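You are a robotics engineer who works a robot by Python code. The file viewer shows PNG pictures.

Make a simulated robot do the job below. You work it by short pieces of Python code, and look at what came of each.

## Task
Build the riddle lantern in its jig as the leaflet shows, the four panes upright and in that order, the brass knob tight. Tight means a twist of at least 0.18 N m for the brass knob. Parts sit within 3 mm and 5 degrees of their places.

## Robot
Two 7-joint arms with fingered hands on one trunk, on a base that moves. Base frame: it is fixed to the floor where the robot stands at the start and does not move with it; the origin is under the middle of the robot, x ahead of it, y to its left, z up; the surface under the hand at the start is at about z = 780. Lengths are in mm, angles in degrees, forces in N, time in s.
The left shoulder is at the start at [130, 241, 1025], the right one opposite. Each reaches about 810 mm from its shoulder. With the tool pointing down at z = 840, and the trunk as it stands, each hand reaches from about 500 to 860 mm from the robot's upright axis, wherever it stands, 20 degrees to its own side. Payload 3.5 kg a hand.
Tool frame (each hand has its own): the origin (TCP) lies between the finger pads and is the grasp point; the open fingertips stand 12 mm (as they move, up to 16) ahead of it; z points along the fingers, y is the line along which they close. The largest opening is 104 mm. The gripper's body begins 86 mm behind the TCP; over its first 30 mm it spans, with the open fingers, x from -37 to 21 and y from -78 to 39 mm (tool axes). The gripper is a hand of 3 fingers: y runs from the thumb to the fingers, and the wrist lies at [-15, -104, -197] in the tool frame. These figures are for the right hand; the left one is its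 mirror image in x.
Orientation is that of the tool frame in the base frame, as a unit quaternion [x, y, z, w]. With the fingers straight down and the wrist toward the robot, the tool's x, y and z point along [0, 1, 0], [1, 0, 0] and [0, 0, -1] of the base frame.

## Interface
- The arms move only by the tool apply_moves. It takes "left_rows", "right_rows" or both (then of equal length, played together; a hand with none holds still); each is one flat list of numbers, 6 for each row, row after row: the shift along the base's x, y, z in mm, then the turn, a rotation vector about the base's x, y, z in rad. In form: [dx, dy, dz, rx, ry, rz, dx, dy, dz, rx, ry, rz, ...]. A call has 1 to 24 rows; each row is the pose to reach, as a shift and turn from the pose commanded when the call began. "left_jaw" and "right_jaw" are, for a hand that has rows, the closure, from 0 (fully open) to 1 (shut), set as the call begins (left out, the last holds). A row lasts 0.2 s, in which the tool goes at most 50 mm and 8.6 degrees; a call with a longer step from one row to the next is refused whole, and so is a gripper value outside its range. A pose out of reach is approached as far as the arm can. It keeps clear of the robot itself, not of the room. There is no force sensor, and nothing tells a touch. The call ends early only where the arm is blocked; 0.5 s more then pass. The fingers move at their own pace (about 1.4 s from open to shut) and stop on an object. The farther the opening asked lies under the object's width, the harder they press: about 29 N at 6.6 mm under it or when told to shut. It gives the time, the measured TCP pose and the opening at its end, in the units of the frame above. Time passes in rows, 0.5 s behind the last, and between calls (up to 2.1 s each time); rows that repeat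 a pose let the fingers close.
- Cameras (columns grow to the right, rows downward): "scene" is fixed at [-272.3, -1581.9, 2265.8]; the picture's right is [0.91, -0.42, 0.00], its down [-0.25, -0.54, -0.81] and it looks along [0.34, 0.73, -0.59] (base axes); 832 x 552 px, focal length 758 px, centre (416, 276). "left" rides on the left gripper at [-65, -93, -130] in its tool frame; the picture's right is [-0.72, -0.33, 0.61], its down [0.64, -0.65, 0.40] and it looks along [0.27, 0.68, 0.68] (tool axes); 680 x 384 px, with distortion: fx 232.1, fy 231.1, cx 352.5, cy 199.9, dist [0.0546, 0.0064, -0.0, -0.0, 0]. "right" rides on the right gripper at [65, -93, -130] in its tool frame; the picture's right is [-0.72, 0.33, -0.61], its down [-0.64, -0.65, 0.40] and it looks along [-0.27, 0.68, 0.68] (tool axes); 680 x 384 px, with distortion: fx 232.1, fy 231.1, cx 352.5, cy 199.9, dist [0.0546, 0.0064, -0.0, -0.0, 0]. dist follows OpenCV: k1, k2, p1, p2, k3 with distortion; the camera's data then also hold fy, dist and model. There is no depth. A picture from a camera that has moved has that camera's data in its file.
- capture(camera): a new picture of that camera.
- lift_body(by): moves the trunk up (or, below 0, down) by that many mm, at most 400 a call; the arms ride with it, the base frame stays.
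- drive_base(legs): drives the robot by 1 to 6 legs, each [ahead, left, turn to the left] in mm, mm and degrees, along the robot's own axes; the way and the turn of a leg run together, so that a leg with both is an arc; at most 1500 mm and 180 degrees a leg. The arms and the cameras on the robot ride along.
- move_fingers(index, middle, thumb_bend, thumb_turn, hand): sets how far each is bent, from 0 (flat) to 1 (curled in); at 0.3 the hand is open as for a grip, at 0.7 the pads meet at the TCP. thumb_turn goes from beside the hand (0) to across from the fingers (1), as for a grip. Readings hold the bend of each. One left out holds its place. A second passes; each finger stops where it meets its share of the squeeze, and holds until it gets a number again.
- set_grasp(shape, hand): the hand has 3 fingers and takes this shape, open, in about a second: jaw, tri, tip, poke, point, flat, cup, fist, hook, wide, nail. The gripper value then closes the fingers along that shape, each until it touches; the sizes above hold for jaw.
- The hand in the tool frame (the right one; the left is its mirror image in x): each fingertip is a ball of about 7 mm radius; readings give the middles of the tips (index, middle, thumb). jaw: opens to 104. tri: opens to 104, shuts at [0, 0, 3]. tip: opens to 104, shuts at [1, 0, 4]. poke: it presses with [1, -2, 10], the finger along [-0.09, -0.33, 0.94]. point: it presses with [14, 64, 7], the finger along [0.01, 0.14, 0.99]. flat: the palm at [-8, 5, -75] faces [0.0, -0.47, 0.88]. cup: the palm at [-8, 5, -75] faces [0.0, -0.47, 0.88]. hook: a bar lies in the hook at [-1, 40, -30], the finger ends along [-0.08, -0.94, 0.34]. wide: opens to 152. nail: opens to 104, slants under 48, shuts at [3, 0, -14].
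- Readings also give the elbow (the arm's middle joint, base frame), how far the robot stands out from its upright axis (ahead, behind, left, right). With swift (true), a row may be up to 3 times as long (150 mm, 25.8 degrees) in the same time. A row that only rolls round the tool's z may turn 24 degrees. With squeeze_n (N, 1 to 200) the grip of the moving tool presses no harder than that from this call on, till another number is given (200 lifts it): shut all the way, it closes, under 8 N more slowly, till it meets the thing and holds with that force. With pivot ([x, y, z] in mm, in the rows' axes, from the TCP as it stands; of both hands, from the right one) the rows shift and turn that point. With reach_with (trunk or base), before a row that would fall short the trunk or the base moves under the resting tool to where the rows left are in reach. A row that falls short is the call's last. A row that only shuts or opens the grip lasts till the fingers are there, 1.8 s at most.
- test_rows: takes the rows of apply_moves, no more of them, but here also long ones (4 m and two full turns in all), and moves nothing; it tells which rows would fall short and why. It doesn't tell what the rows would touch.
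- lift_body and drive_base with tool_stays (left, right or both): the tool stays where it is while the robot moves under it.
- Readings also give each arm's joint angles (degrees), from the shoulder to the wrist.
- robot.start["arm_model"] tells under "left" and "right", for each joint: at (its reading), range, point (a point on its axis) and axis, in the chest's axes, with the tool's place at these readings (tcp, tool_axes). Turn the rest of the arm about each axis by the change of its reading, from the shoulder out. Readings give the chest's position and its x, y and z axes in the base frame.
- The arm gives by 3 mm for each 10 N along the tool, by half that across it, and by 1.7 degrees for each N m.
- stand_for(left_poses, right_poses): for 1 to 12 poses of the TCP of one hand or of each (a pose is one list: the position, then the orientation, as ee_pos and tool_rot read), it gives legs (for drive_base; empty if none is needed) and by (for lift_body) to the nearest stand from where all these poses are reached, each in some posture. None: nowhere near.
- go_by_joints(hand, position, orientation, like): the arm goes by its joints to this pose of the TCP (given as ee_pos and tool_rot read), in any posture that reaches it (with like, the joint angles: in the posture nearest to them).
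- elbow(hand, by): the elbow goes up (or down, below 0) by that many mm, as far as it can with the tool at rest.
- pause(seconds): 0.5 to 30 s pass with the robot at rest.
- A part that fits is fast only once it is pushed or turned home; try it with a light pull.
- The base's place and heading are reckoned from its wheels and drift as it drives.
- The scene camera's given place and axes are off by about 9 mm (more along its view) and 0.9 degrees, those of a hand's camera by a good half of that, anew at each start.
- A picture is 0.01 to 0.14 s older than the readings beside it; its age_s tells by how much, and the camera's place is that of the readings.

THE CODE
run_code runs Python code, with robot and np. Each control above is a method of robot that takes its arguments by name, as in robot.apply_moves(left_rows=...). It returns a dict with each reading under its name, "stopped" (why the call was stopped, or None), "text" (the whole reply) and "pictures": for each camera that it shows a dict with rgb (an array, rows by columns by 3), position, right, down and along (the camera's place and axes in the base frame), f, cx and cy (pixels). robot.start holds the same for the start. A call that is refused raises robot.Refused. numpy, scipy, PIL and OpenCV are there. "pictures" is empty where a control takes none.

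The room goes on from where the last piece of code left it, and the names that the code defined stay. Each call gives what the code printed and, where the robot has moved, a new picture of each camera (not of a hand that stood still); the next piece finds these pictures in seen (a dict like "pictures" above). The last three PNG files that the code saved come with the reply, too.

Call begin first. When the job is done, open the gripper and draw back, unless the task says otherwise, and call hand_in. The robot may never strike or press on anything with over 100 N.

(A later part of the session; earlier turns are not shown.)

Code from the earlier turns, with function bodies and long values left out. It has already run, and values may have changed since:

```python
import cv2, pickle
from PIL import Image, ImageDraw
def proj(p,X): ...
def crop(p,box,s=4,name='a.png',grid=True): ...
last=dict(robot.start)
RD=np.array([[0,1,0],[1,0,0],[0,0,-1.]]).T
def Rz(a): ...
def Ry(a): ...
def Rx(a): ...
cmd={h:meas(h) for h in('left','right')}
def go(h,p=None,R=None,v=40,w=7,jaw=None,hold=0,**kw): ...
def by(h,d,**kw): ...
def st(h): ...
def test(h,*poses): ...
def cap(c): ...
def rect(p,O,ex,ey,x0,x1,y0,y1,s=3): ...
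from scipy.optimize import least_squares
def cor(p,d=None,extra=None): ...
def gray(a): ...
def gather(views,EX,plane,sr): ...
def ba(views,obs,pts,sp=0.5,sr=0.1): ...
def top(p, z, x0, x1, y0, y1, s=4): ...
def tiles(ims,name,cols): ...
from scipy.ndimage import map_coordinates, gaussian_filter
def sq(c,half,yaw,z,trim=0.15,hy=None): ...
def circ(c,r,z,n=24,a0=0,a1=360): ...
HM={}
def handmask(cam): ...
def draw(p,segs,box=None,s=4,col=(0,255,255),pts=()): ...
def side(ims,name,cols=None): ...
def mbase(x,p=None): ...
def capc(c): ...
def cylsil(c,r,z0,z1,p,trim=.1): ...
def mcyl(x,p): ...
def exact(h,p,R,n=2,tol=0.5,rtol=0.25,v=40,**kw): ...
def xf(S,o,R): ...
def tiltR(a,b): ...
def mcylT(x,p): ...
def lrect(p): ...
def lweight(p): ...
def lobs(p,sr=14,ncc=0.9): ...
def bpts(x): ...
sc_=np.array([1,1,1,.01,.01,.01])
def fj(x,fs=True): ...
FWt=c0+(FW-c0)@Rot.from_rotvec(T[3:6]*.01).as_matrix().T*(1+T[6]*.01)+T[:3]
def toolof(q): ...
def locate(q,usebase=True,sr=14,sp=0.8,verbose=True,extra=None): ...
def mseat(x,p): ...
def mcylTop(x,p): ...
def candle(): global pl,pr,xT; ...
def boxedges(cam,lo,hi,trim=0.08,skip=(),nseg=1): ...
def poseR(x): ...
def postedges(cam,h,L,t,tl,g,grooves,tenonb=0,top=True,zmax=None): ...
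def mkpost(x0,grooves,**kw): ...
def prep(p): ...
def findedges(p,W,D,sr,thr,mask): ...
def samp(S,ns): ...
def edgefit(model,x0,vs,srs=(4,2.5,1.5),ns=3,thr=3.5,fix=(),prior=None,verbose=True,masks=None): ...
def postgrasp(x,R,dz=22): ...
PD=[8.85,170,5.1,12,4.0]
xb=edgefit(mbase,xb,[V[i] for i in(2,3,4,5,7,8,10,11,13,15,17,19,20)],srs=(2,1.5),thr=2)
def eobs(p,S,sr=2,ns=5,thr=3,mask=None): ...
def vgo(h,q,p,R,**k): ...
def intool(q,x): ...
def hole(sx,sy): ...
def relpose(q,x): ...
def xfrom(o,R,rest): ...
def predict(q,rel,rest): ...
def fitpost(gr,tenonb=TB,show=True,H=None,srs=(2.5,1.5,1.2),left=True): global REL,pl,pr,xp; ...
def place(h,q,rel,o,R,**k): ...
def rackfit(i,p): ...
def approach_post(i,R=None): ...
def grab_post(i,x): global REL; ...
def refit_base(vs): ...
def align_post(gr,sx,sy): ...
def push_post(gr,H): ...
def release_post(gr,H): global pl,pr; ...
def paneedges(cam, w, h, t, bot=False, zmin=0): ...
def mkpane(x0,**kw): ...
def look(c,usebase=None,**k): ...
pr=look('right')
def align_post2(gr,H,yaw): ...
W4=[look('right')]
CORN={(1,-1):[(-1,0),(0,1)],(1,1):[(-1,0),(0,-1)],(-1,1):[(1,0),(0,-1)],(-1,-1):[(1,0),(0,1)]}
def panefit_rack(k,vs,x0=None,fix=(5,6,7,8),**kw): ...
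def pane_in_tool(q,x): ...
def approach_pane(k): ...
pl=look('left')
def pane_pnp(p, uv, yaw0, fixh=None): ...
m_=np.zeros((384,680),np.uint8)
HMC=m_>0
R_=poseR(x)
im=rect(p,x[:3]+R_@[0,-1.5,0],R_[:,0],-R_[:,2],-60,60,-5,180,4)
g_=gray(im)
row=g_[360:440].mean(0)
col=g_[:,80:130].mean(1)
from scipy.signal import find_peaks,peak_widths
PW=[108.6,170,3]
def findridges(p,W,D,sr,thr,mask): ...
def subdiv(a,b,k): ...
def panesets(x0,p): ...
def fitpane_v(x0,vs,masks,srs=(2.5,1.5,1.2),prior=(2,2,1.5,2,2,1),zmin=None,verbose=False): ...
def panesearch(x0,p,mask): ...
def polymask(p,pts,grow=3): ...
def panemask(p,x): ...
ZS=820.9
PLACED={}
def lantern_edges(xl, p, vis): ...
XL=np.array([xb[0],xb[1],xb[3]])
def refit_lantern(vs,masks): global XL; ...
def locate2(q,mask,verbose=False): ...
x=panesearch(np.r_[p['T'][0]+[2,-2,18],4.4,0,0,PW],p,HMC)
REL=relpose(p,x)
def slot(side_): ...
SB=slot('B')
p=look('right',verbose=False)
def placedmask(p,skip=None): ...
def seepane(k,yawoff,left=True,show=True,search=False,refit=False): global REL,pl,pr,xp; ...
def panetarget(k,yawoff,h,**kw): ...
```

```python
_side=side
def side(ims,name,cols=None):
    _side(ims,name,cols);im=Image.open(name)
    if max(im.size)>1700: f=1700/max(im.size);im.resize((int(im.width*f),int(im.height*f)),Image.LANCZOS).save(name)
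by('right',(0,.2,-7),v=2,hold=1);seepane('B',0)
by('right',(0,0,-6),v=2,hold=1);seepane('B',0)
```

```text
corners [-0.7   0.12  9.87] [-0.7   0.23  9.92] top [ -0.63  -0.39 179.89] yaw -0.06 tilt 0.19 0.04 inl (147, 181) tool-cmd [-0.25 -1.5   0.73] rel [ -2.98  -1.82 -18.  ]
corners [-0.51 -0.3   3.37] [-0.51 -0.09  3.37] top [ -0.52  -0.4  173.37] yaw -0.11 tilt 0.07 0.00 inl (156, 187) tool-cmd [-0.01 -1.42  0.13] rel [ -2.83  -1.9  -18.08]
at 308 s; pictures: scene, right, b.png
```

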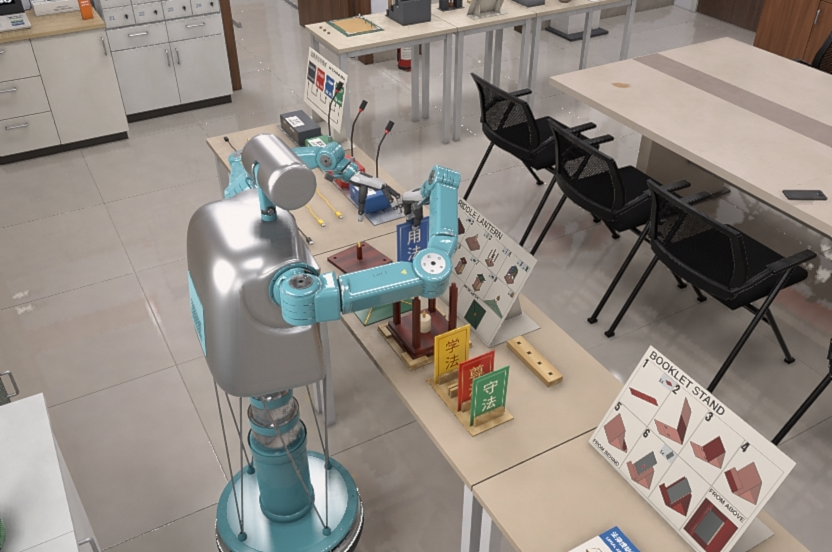

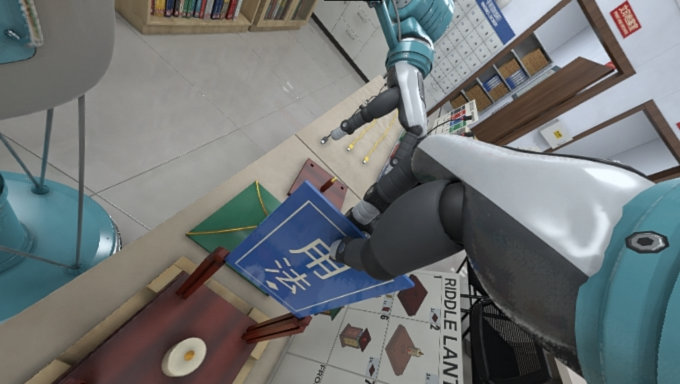

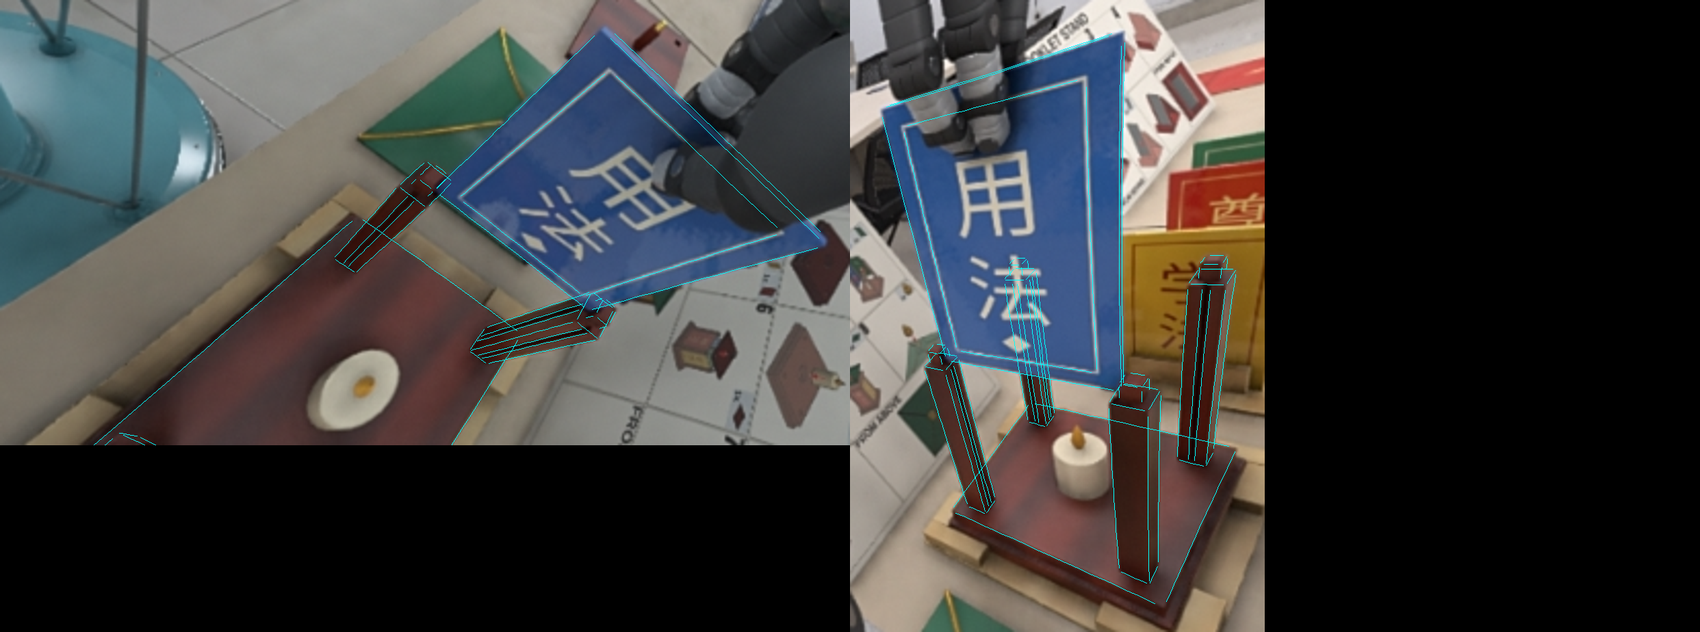

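```python
def feed(k,yawoff,steps,v=2,corr=True):
    for dz in steps:
        g0=pr['T'][0][2]-cmd['right'][0][2];h0=seepane.c[2][2];Rs=Rz(XL[2]+yawoff)
        d=np.array([0,0,-dz],float)
        if corr: t=seepane.c[2];d+=Rs@np.r_[-np.clip(t[:2]*.6,-1,1),0]
        by('right',d,v=v,hold=1);seepane(k,yawoff)
        moved=h0-seepane.c[2][2]
        if moved<dz-1.8-0.04*dz: print('resistance: moved',moved,'of',dz);return False
    return True
by('right',(.4,.15,0))
ok=feed('B',0,[3,3,4],corr=False)
if ok: ok=feed('B',0,[10,15,20],v=4)
```

```text
corners [-0.08  0.3   0.52] [-0.08  0.37  0.75] top [  0.28  -0.12 170.63] yaw -0.04 tilt 0.15 0.13 inl (126, 155) tool-cmd [ 0.22 -1.25  0.31] rel [ -3.    -1.89 -18.16]
corners [ 0.34  0.59 -2.88] [ 0.34  0.73 -2.4 ] top [  1.1    0.87 167.36] yaw -0.07 tilt -0.09 0.25 inl (133, 155) tool-cmd [ 0.89 -0.45  0.32] rel [ -3.11  -1.67 -17.86]
corners [ 0.99  0.34 -8.07] [ 1.01  2.04 -8.17] top [  0.85   1.52 161.88] yaw -0.90 tilt -0.11 -0.06 inl (101, 146) tool-cmd [ 0.72 -0.58 -0.15] rel [ -3.1   -1.   -16.79]
corners [  3.73   1.78 -15.98] [  3.77   0.35 -18.36] top [  0.02   0.93 152.79] yaw 0.76 tilt 0.13 -1.25 inl (120, 139) tool-cmd [-0.34  0.67 -1.44] rel [ -3.71  -1.9  -19.05]
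corners [  3.95   0.97 -30.16] [  4.    -1.38 -32.6 ] top [  0.2   -2.08 138.57] yaw 1.25 tilt 0.72 -1.23 inl (127, 147) tool-cmd [ 0.01 -1.23  0.47] rel [ -3.58  -2.49 -17.98]
corners [  3.77   2.66 -51.36] [  3.82   0.1  -53.81] top [ -0.03   0.46 117.37] yaw 1.35 tilt 0.40 -1.26 inl (107, 141) tool-cmd [-0.18  0.47 -1.28] rel [ -3.58  -2.62 -18.54]
at 316 s; pictures: scene, right, b.png
```

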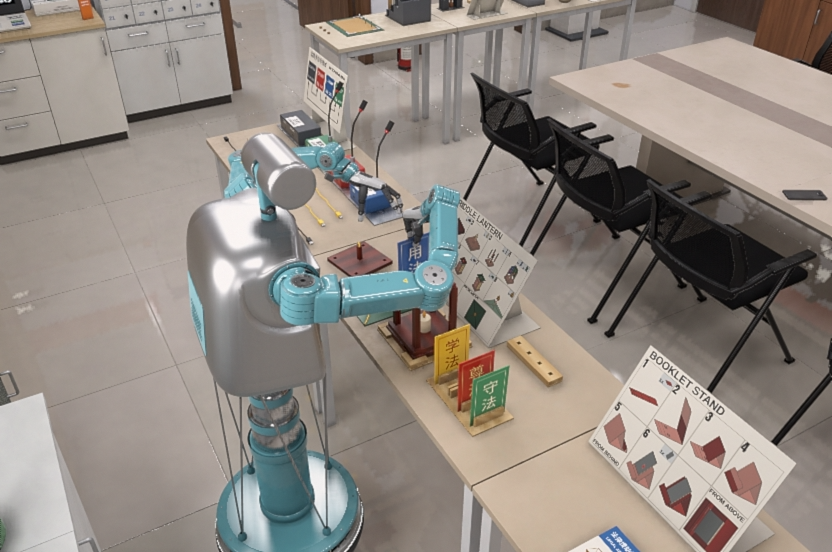

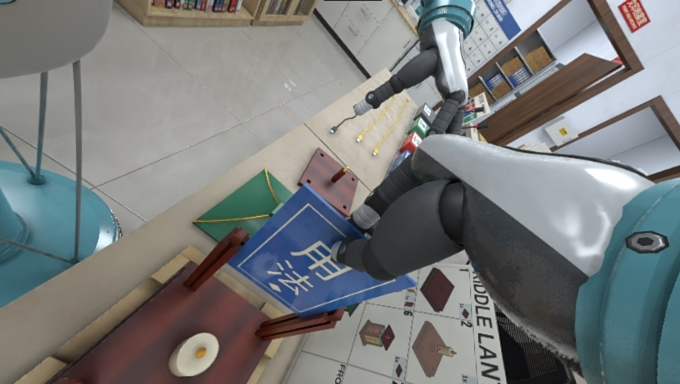

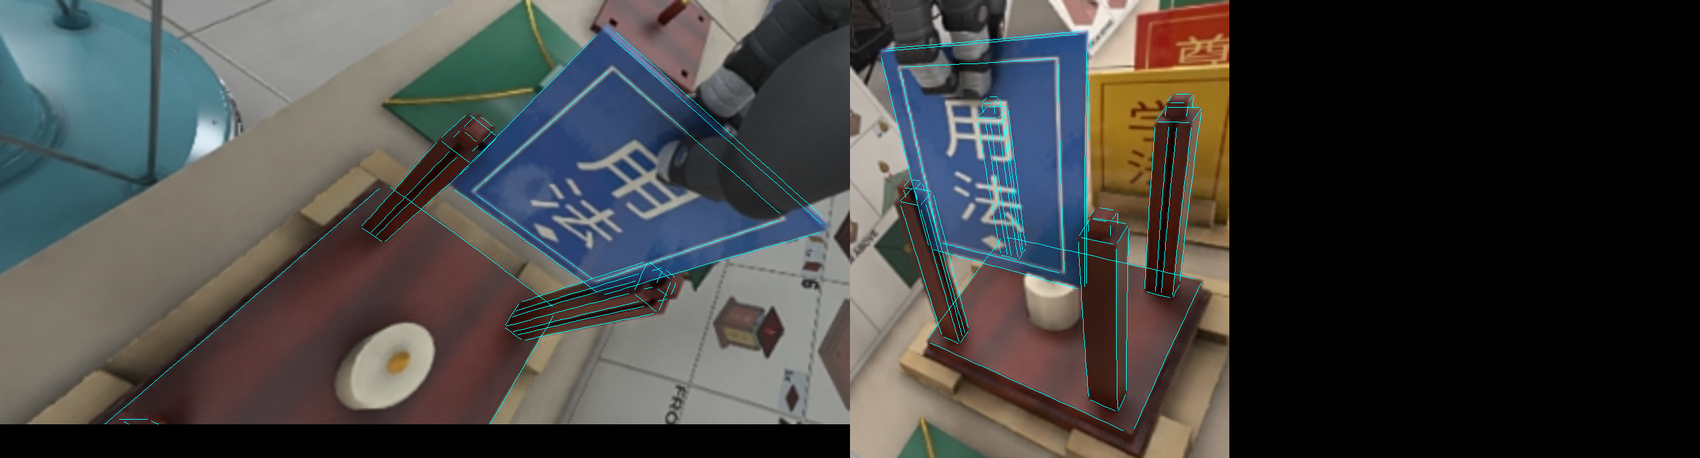

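```python
crop(pr,(170,200,370,360),7,'a.png');crop(pl,(400,110,560,300),7,'c.png')
for c,gr in CORN.items():
    x0=np.r_[hole(*c)[:2],ZS,xb[3],0,0,PD];print(c,x0[:2]);edgefit(mkpost(x0,gr),x0,[pl,pr],fix=(2,6,7,8,9,10),srs=(5,3,2,1.2),thr=2,masks=[HM['left'],HMC],prior=[.5,.5,1,2,2,2,1,1,1,1,1])
```

```text
(1, -1) [537.74 -63.78]
fit [538.53 -63.37 820.9    1.91   0.11  -2.     8.85 170.     5.1   12.     4.  ] n [48, 0] med 0.28 sd [0.31 0.31 1.01 0.15 0.13]
(1, 1) [529.26  56.02]
fit [528.78  56.89 820.9    6.27   0.     2.09   8.85 170.     5.1   12.     4.  ] n [57, 51] med 0.14 sd [0.18 0.17 1.07 0.08 0.09]
(-1, 1) [409.46  47.55]
fit [409.48  47.74 820.9    3.85  -0.03  -0.03   8.85 170.     5.1   12.     4.  ] n [64, 46] med 0.08 sd [0.16 0.34 0.41 0.14 0.07]
(-1, -1) [417.94 -72.25]
fit [417.76 -72.12 820.9    4.17  -0.41  -0.06   8.85 170.     5.1   12.     4.  ] n [76, 1] med 0.09 sd [0.16 0.38 0.49 0.16 0.07]
at 316 s; pictures: a.png, c.png
```

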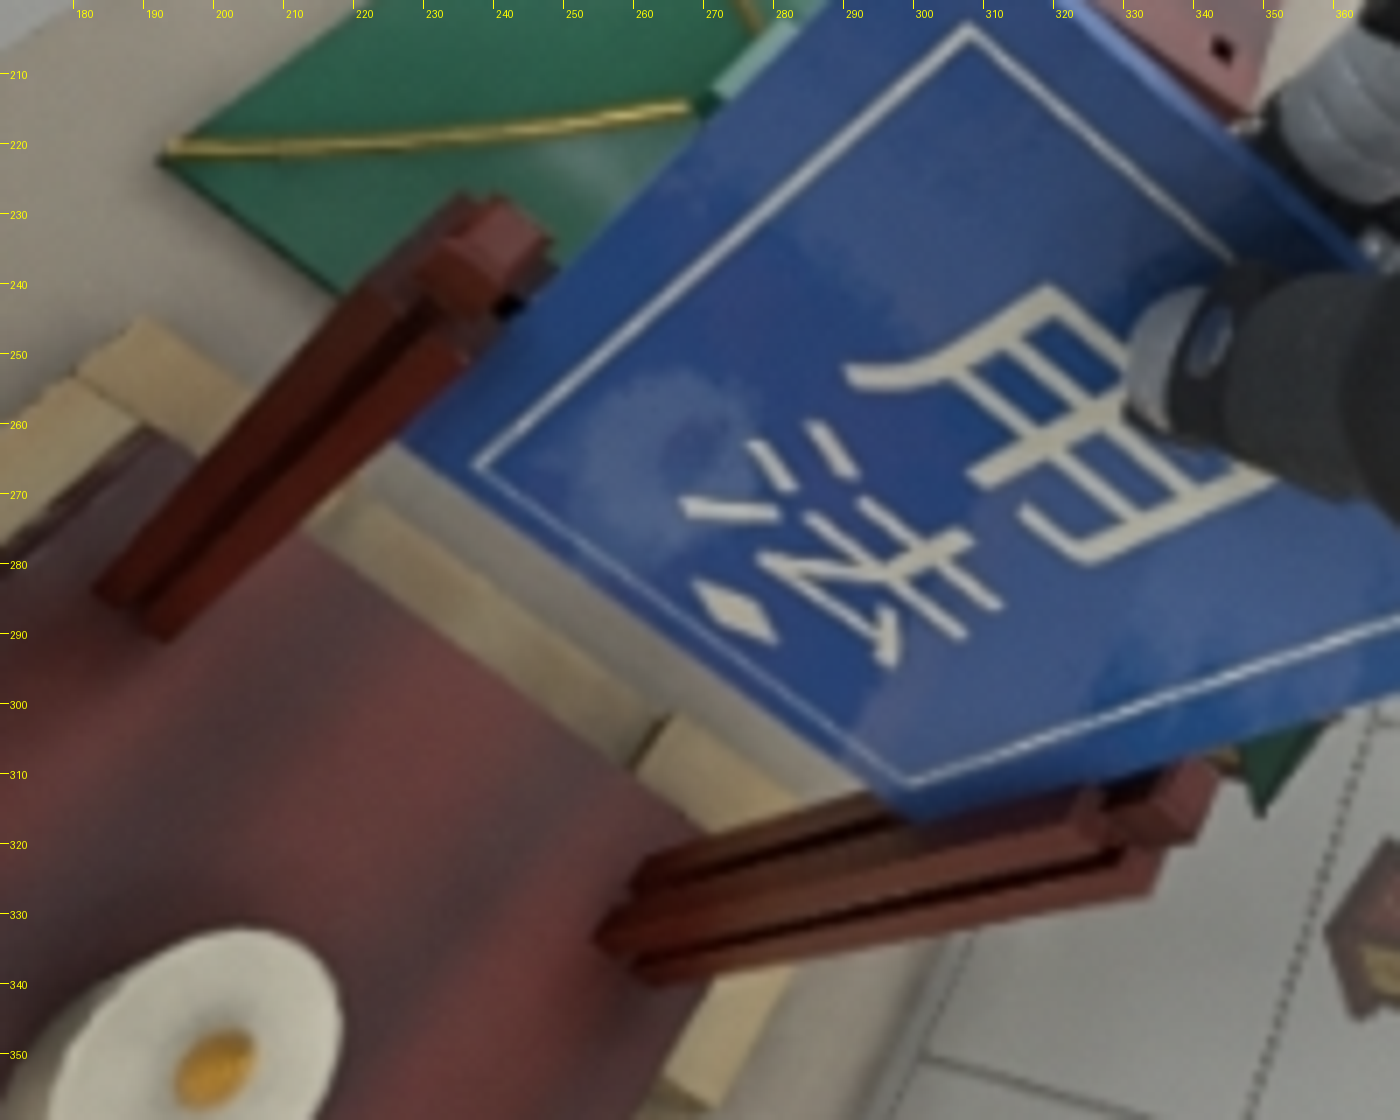

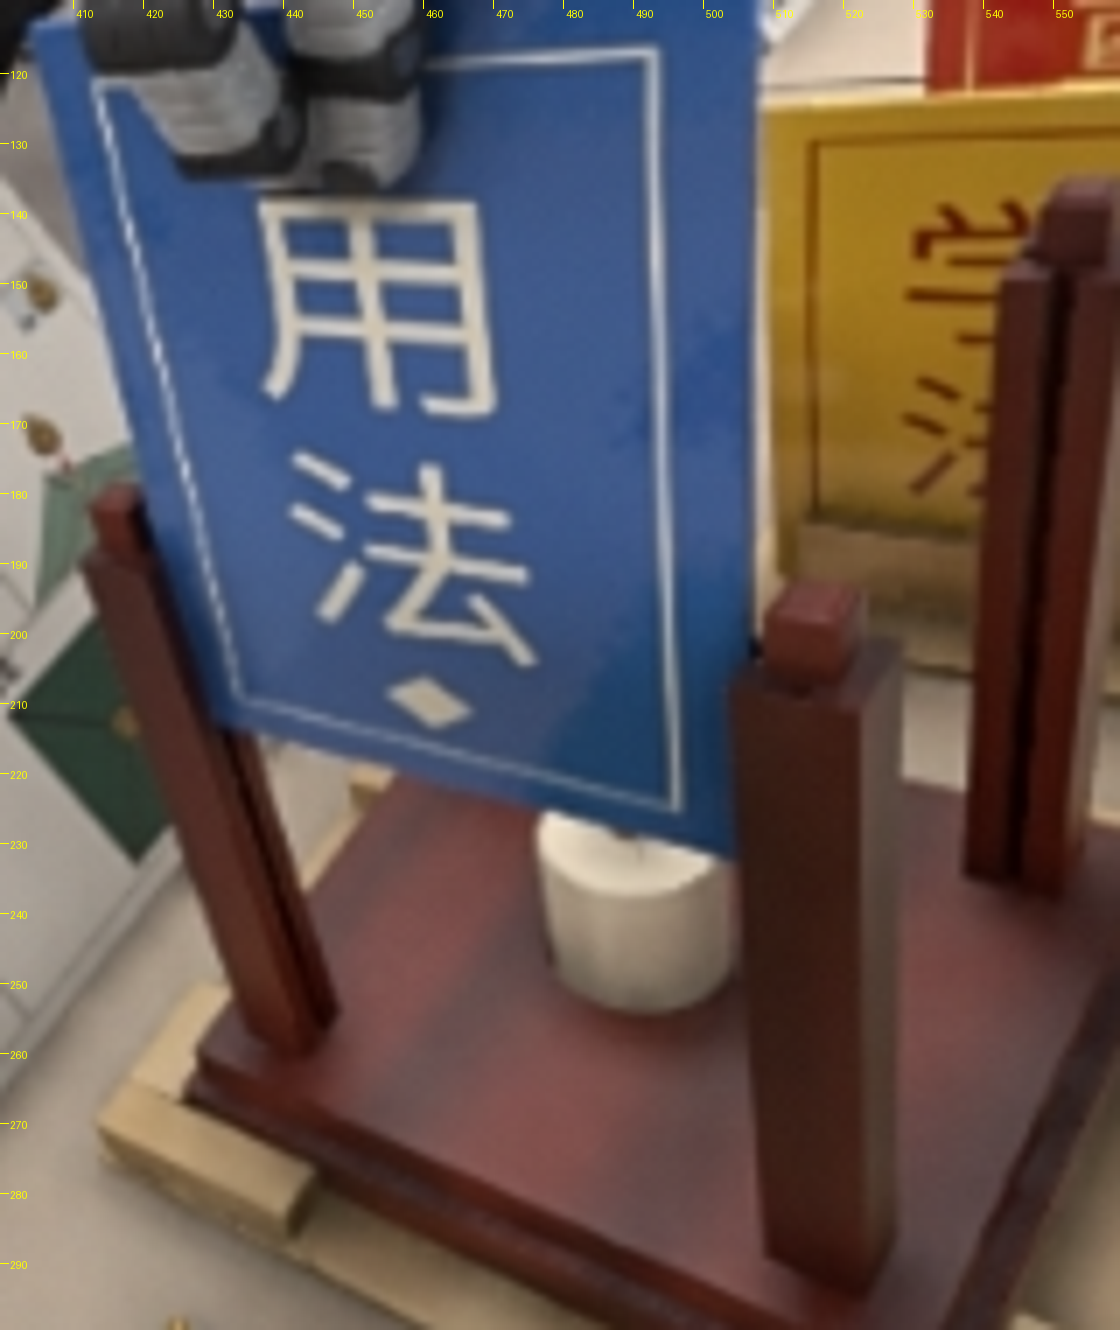

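```python
pr=look('right');pl=look('left')
x0=predict(pr,REL,PW);xp=fitpane_v(x0,[pr,pl],[HMC,HM['left']],zmin=ZS+185,verbose=True)
Rs=Rz(XL[2]);print((xp[:3]+np.array([[54.3,0,-170],[-54.3,0,-170],[54.3,0,0],[-54.3,0,0]])@poseR(xp).T-slot('B'))@Rs)
print('base',edgefit(lambda x,p:sum([subdiv(a,b,4) for a,b in sq(x,xb[7],x[2],xb[2],.03)],[]),XL,[pl,pr],srs=(2,1.2),masks=[HM['left']|panemask(pl,xp),HMC|panemask(pr,xp)]))
S_=[]
for c in[(1,1),(-1,1),(-1,-1)]:
    gr=CORN[c];x0=np.r_[hole(*c)[:2],ZS,xb[3],0,2 if c==(1,1) else 0,PD];x=edgefit(mkpost(x0,gr),x0,[pl,pr],fix=(2,6,7,8,9,10),srs=(3,2,1.2),thr=2,masks=[HM['left'],HMC],prior=[.5,.5,1,2,2,2,1,1,1,1,1])
    print(c,'top',(x[:3]+poseR(x)@[0,0,170]-slot('B'))@Rs);S_.append((x,gr))
side([draw(p,xf(panesets(xp,p)[2],xp[:3],poseR(xp))+sum([mkpost(x,g)(x,p) for x,g in S_[:2]],[]),s=5) for p in(pr,pl)],'a.png')
```

```text
right loc n 31 E [-0.37  0.75 -0.8 ] [ 0.09  0.03 -0.02] tool [ 466.24   54.85 1090.06] cmd [ 465.35   55.24 1091.27]
left loc n 56 E [-0.53 -0.19 -0.12] [ 0.01  0.13 -0.11] tool [ 440.37  230.71 1091.28] cmd [ 440.6  229.9 1090.6]
panefit [ 470.41   51.6  1107.86    5.37    0.46   -1.1 ] [20, 41, 33, 44] inl (125, 138) [0.07 0.07 0.07 0.07 0.04 0.05]
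[[ 58.65   2.1  -51.92]
 [-49.9   -0.4  -54.08]
 [ 55.3    0.96 118.04]
 [-53.25  -1.53 115.88]]
fit [473.66  -8.06   3.96] n [27, 16] med 0.1 sd [0.16 0.13 0.17]
base [473.66  -8.06   3.96]
fit [529.62  56.29 820.9    3.36  -0.61   1.44   8.85 170.     5.1   12.     4.  ] n [65, 74] med 0.06 sd [0.15 0.15 0.59 0.07 0.07]
(1, 1) top [64.8   1.7  -0.06]
fit [409.83  47.56 820.9    5.08   0.02   0.03   8.85 170.     5.1   12.     4.  ] n [62, 50] med 0.09 sd [0.17 0.33 0.42 0.13 0.07]
(-1, 1) top [-59.61  -0.11  -0.  ]
fit [417.76 -72.16 820.9    4.02  -0.01  -0.03   8.85 170.     5.1   12.     4.  ] n [77, 3] med 0.09 sd [0.16 0.38 0.51 0.16 0.07]
(-1, -1) top [ -60.31 -119.98   -0.  ]
at 316 s; pictures: a.png
```

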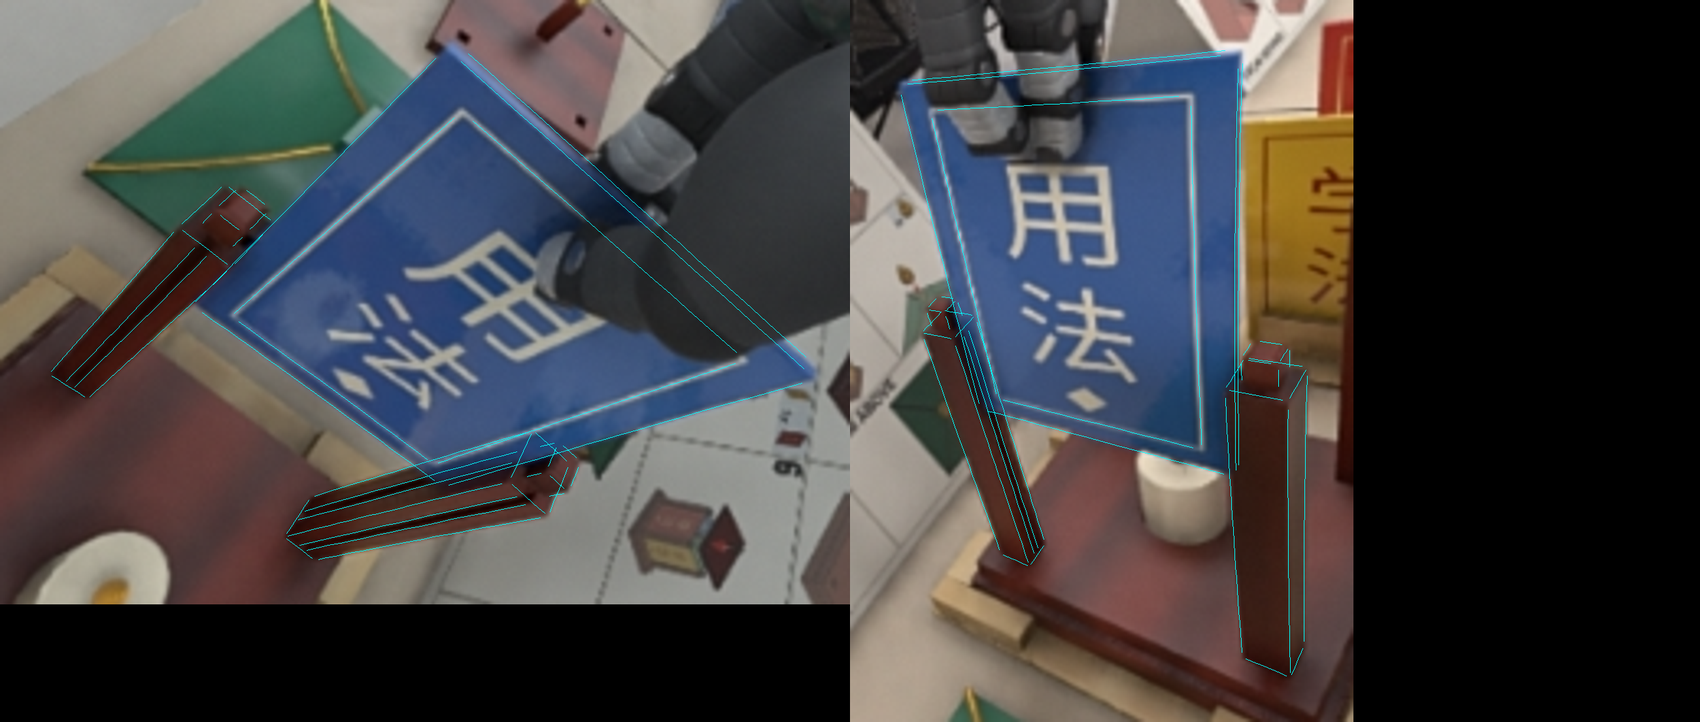

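```python
by('right',(0,0,20),v=4);by('right',(-1,0,25),v=5);by('right',(-1,0,25),v=5);by('right',(0,0,30),v=10,hold=1)
pr=look('right');pl=look('left')
def postcheck(vs,masks,cs=None):
    out={}
    for c in cs or CORN:
        gr=CORN[c];x0=np.r_[hole(*c)[:2],ZS,xb[3],0,0,PD]
        x=edgefit(mkpost(x0,gr),x0,vs,fix=(6,7,8,9,10),srs=(4,2.5,1.2),thr=2,masks=masks,prior=[.7,.7,2,3,2,2,1,1,1,1,1],verbose=False);out[c]=x
        print(c,'foot',x[:3]-np.r_[hole(*c)[:2],ZS],'yaw %.2f'%(x[3]-xb[3]),'tilt',x[4:6])
    return out
x0=predict(pr,REL,PW);xp=fitpane_v(x0,[pr],[HMC],verbose=True);REL=relpose(pr,xp)
o=postcheck([pl,pr],[HM['left']|panemask(pl,xp),HMC|panemask(pr,xp)])
side([draw(p,sum([mkpost(x,CORN[c])(x,p) for c,x in o.items()],[]),s=4) for p in(pr,pl)],'a.png')
```

```text
right loc n 34 E [ 0.71  0.18 -0.46] [ 0.01 -0.11 -0.11] tool [ 463.79   55.27 1191.65] cmd [ 463.35   55.24 1191.27]
left loc n 56 E [-0.62 -0.25 -0.15] [ 0.02  0.11 -0.09] tool [ 440.13  230.79 1091.3 ] cmd [ 440.6  229.9 1090.6]
panefit [ 468.05   52.06 1209.24    5.68    0.82   -1.14] [40, 40] inl (76, 80) [0.09 0.21 0.3  0.14 0.04 0.05]
(1, -1) foot [-0.39 -0.05 -0.87] yaw -0.74 tilt [-0.7  -0.17]
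(1, 1) foot [ 0.06  0.45 -0.24] yaw -0.39 tilt [-0.01  0.13]
(-1, 1) foot [ 0.16  0.03 -0.43] yaw 0.98 tilt [-0.09  0.01]
(-1, -1) foot [ 1.62  0.23 -1.82] yaw 11.27 tilt [-1.04 -0.33]
at 321 s; pictures: scene, right, a.png
```

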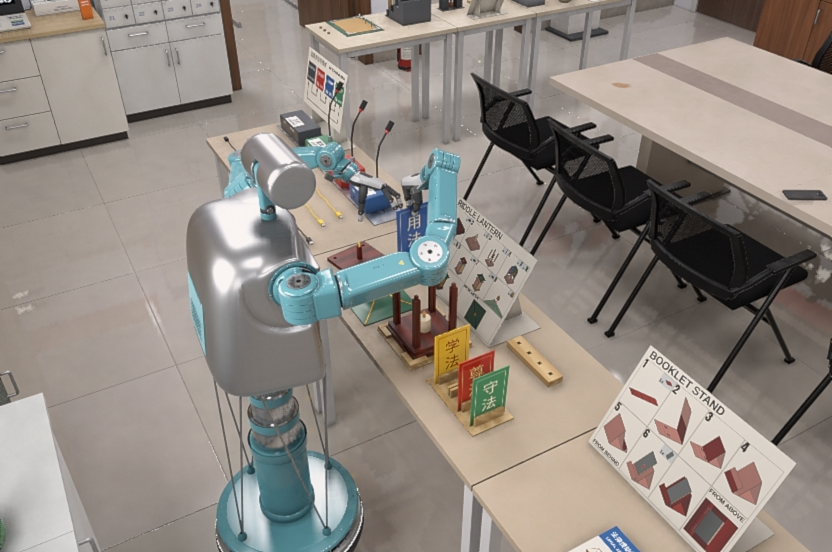

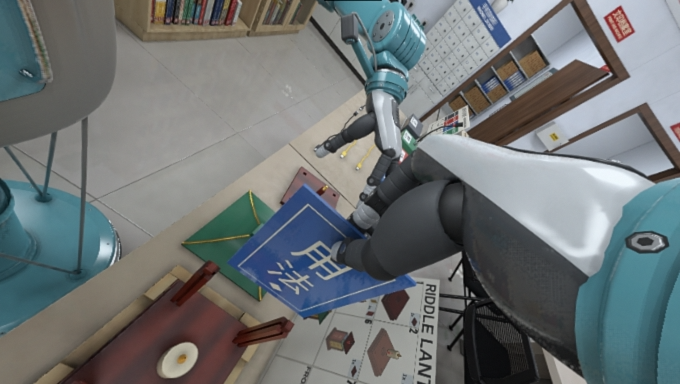

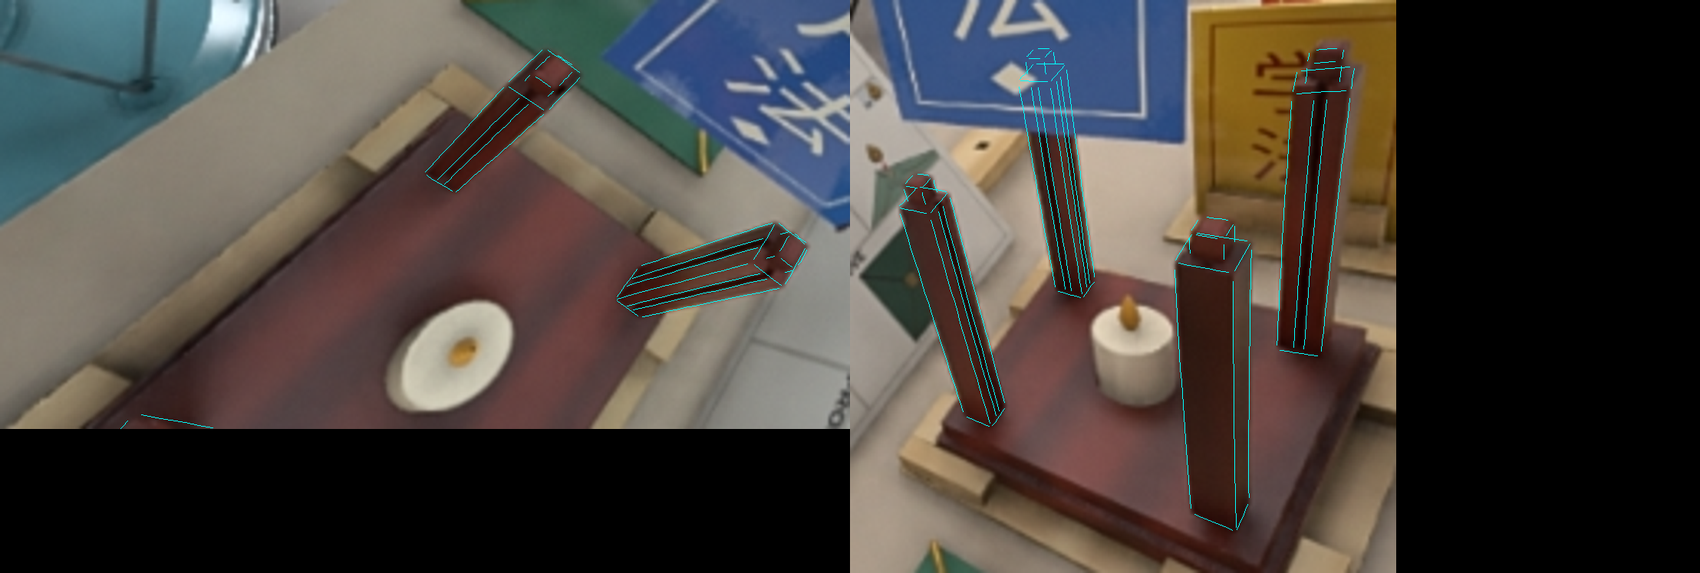

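```python
go('right',(560,-190,1200),v=30,hold=1);RELB=REL
RLY=Rz(4)@RD
Hc=hole(1,1);gL=np.r_[Hc[:2],968]+RLY@np.array([-1.3,2.3,0])
test('left',(gL+[0,60,90],RLY),(gL,RLY))
go('left',gL+[-10,90,100],RLY,v=30,jaw=0.5);go('left',gL+[0,0,65],v=20,hold=1)
xs=np.r_[Hc[:2],ZS,xb[3],0,0,PD]
pl=look('left');vgo('left',pl,gL+[0,0,15],RLY,v=12,hold=1)
for k in range(4):
    pl=look('left',verbose=False);x=edgefit(mkpost(xs,CORN[1,1]),xs,[pl],fix=(2,3,4,5,6,7,8,9,10),srs=(3,2,1.2),thr=2,verbose=False);e=intool(pl,x);print(e,pl['T'][0],x[:2]-xs[:2])
    if k>0 and abs(e[0]-1.3)<.5 and abs(e[1]+2.3)<.9: break
    d=np.r_[x[:2],968]+RLY@np.array([-1.3,2.3,0])-pl['T'][0]
    if k>0: d[2]=0;d*=.8
    by('left',d,v=6,hold=1)
draw(pl,mkpost(x,CORN[1,1])(x,pl),s=6).save('a.png')
```

```text
every row is in reach
left fingertips at the last pose, as now bent (base frame): [[589.0, 54.0, 965.0], [589.0, 71.0, 964.0], [471.0, 51.0, 966.0]]
left loc n 51 E [-1.07 -0.3   0.12] [ 0.04  0.09 -0.12] tool [ 530.34   54.92 1032.88] cmd [ 531.65   54.88 1033.  ]
[-0.3  -3.32 -0.  ] [532.23  56.76 983.49] [-0.32  0.21]
[ 2.21 -2.27 -0.01] [531.33  54.06 968.7 ] [-0.36  0.09]
[ 2.33 -2.16 -0.01] [531.17  53.9  968.69] [-0.41  0.05]
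[ 2.33 -2.18 -0.01] [531.21  53.89 968.84] [-0.39  0.04]
at 331 s; pictures: scene, right, left, a.png
```

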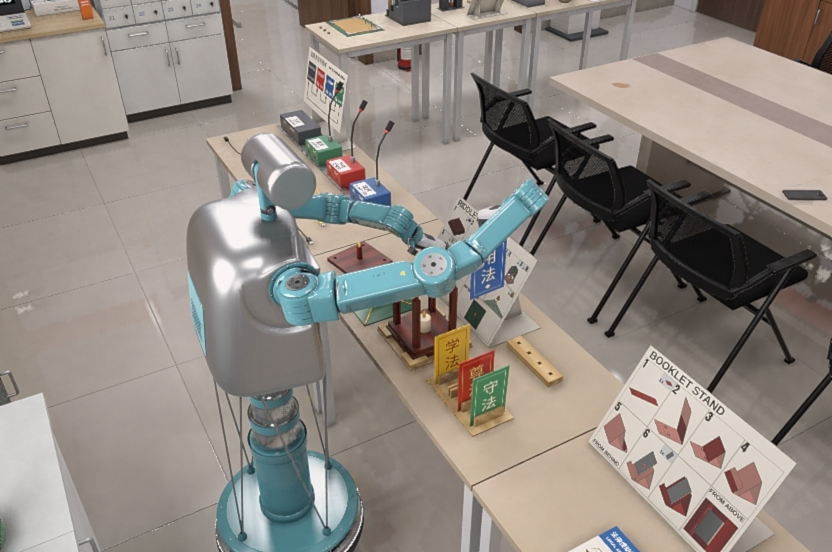

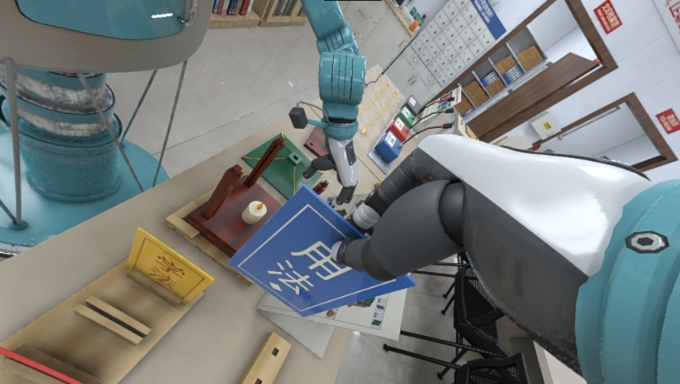

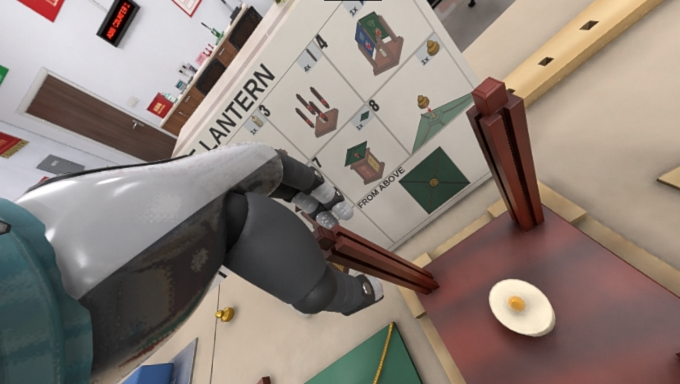

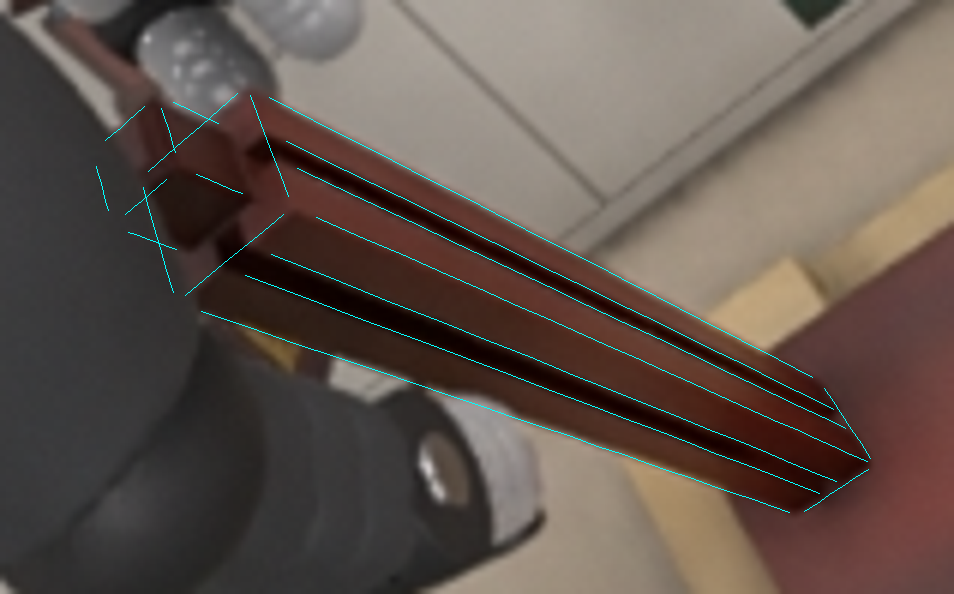

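```python
by('left',(0,.6,0))
go('left',jaw=1.0,squeeze_n=12,hold=3);print(last['left_fingertips'])
def state(q):
    x=edgefit(mkpost(xs,CORN[1,1]),xs,[q],fix=(6,7,8,9,10),srs=(3,2,1.2),thr=2,verbose=False,prior=[.5,.5,3,2,2,2,1,1,1,1,1])
    x1=np.r_[hole(1,-1)[:2],ZS,xb[3],0,0,PD];x1=edgefit(mkpost(x1,CORN[1,-1]),x1,[q],fix=(6,7,8,9,10),srs=(3,2,1.2),thr=2,verbose=False,prior=[.5,.5,3,2,2,2,1,1,1,1,1])
    print('tool',q['T'][0],'tool-cmd',q['T'][0]-cmd['left'][0],'post',x[:6],'post1',x1[:6])
a_=look('left',verbose=False);state(a_);ra=capc('right')
by('left',(0,0,2),v=1,hold=1);b_=look('left',verbose=False);state(b_)
by('left',(0,0,2),v=1,hold=1);c_=look('left',verbose=False);state(c_);rc=capc('right');print(last['left_fingertips'])
side([draw(q,sq(Hc,9,xb[3],xb[2],0)+sq(xb,80,xb[3],xb[2],0),s=8,box=(385,240,465,320)) for q in(a_,c_)],'a.png')
```

```text
[[-6.1, 11.2, 3.1], [10.9, 11.7, 2.8], [0.4, -12.0, 2.2]]
tool [531.04  56.9  968.7 ] tool-cmd [-1.06  0.75  1.07] post [528.88  56.03 821.89   0.44   0.1   -0.21] post1 [537.14 -63.74 820.85   3.6   -0.06  -0.03]
tool [532.1   56.69 969.55] tool-cmd [-0.01  0.53 -0.08] post [528.94  56.06 822.96   0.87   0.21   0.09] post1 [537.14 -63.63 820.96   3.67  -0.09  -0.11]
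tool [531.5   56.36 971.87] tool-cmd [-0.61  0.2   0.24] post [528.98  56.05 823.83   0.81   0.19  -0.01] post1 [537.11 -63.72 821.11   3.77  -0.04  -0.05]
[[-6.1, 11.2, 3.1], [10.9, 11.7, 2.8], [0.4, -12.0, 2.2]]
at 336 s; pictures: scene, left, a.png
```

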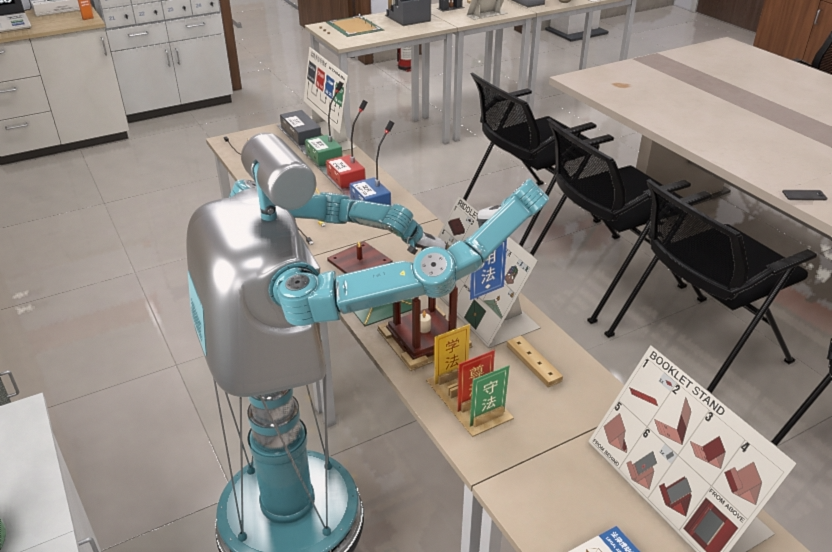

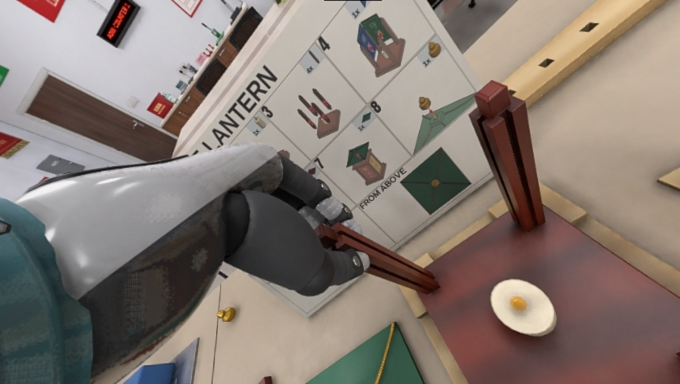

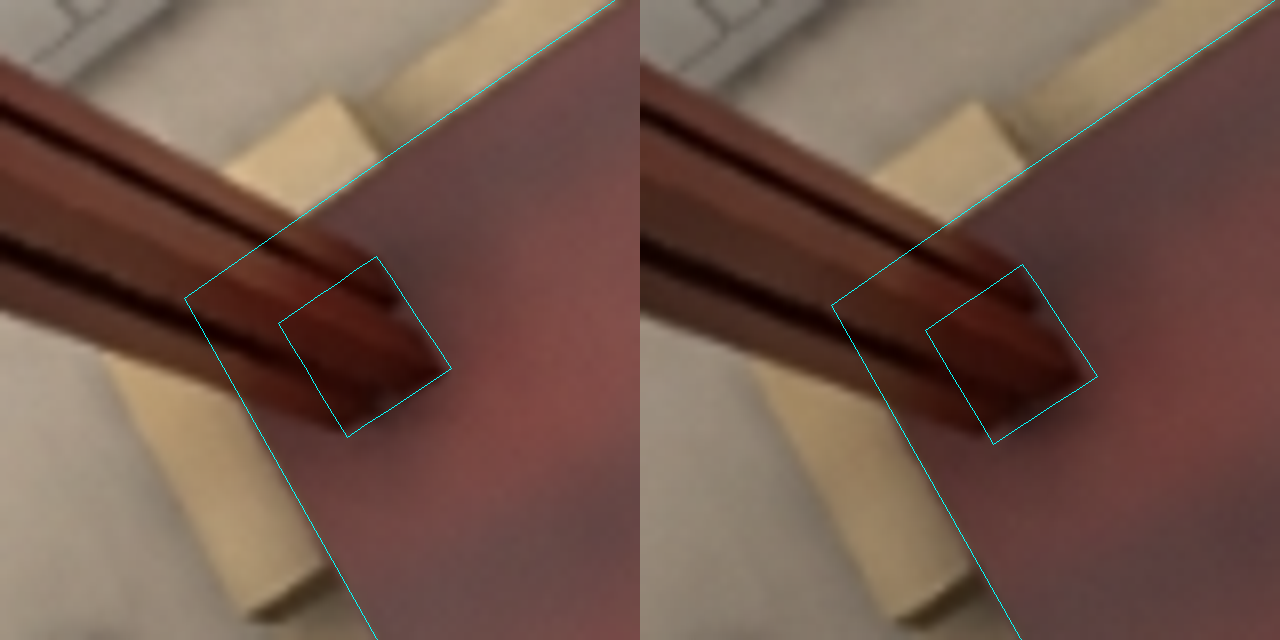

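```python
go('left',R=Rz(3)@cmd['left'][1],w=1,jaw=1.0,squeeze_n=22,hold=2)
for dz in(4,3,3,2.5):
    by('left',(0,0,-dz),v=1.5,hold=1);q=look('left',verbose=False);state(q);print('   ',last['left_fingertips'])
by('left',(0,0,8),v=2,hold=1);q=look('left',verbose=False);state(q)
```

```text
tool [532.04  56.69 968.45] tool-cmd [-0.07  0.54  0.82] post [528.95  56.05 821.63   1.67   0.47   0.16] post1 [537.2  -63.72 821.15   3.63  -0.09  -0.22]
    [[-7.0, 9.8, 4.2], [9.7, 11.1, 3.7], [0.4, -12.0, 2.2]]
tool [532.01  55.62 967.93] tool-cmd [-0.1  -0.54  3.3 ] post [528.98  55.96 821.56   1.75   0.88   0.14] post1 [537.27 -63.69 820.93   3.46  -0.09  -0.22]
    [[-7.0, 9.8, 4.2], [9.7, 11.1, 3.7], [0.4, -12.0, 2.2]]
tool [531.94  55.36 967.58] tool-cmd [-0.17 -0.79  5.95] post [528.97  55.9  821.35   1.88   0.99   0.15] post1 [537.21 -63.65 820.94   3.39  -0.09  -0.22]
    [[-7.0, 9.8, 4.2], [9.7, 11.1, 3.7], [0.4, -12.0, 2.2]]
tool [531.83  55.5  967.44] tool-cmd [-0.28 -0.65  8.31] post [528.98  55.84 821.39   1.8    0.89   0.14] post1 [537.22 -63.76 820.86   3.52  -0.06  -0.16]
    [[-7.0, 9.8, 4.2], [9.7, 11.1, 3.7], [0.4, -12.0, 2.2]]
tool [531.38  56.34 968.24] tool-cmd [-0.73  0.19  1.11] post [528.94  55.93 821.31   5.68   0.55  -0.06] post1 [537.3  -63.74 821.2    3.52  -0.08  -0.23]
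at 341 s; pictures: scene, left
```

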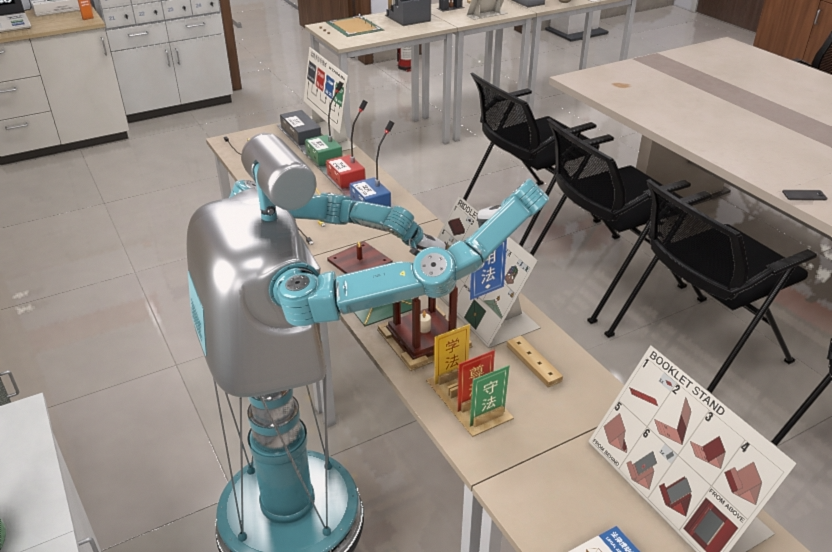

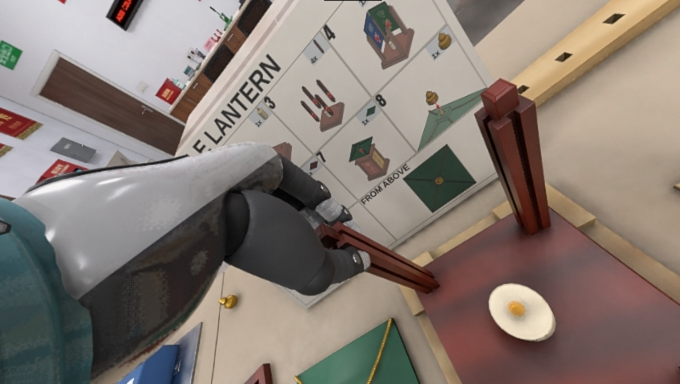

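```python
by('left',(0,1,0),hold=1);a_=look('left',verbose=False);state(a_)
by('left',(0,0,2),v=1,hold=1);b_=look('left',verbose=False);state(b_)
by('left',(0,0,2.5),v=1,hold=1);c_=look('left',verbose=False);state(c_);print(last['left_fingertips'])
side([draw(q,sq(Hc,9,xb[3],xb[2],0)+sq(xb,80,xb[3],xb[2],0),s=8,box=(385,240,465,320)) for q in(a_,c_)],'a.png')
```

```text
tool [531.16  57.37 968.12] tool-cmd [-0.94  0.21  0.99] post [528.97  56.   820.67   6.99   0.18  -0.11] post1 [537.31 -63.63 820.86   3.4   -0.1   -0.3 ]
tool [531.17  57.27 969.38] tool-cmd [-0.94  0.11  0.25] post [528.87  56.02 821.82   6.84   0.12  -0.05] post1 [537.16 -63.75 821.28   3.71  -0.12  -0.22]
tool [531.91  56.91 971.78] tool-cmd [-0.2  -0.24  0.15] post [528.82  56.12 824.26   5.67   0.15   0.27] post1 [537.11 -63.78 821.35   3.62  -0.13  -0.14]
[[-4.9, 10.4, 3.8], [10.5, 11.2, 2.9], [0.0, -11.7, 2.3]]
at 343 s; pictures: scene, left, a.png
```

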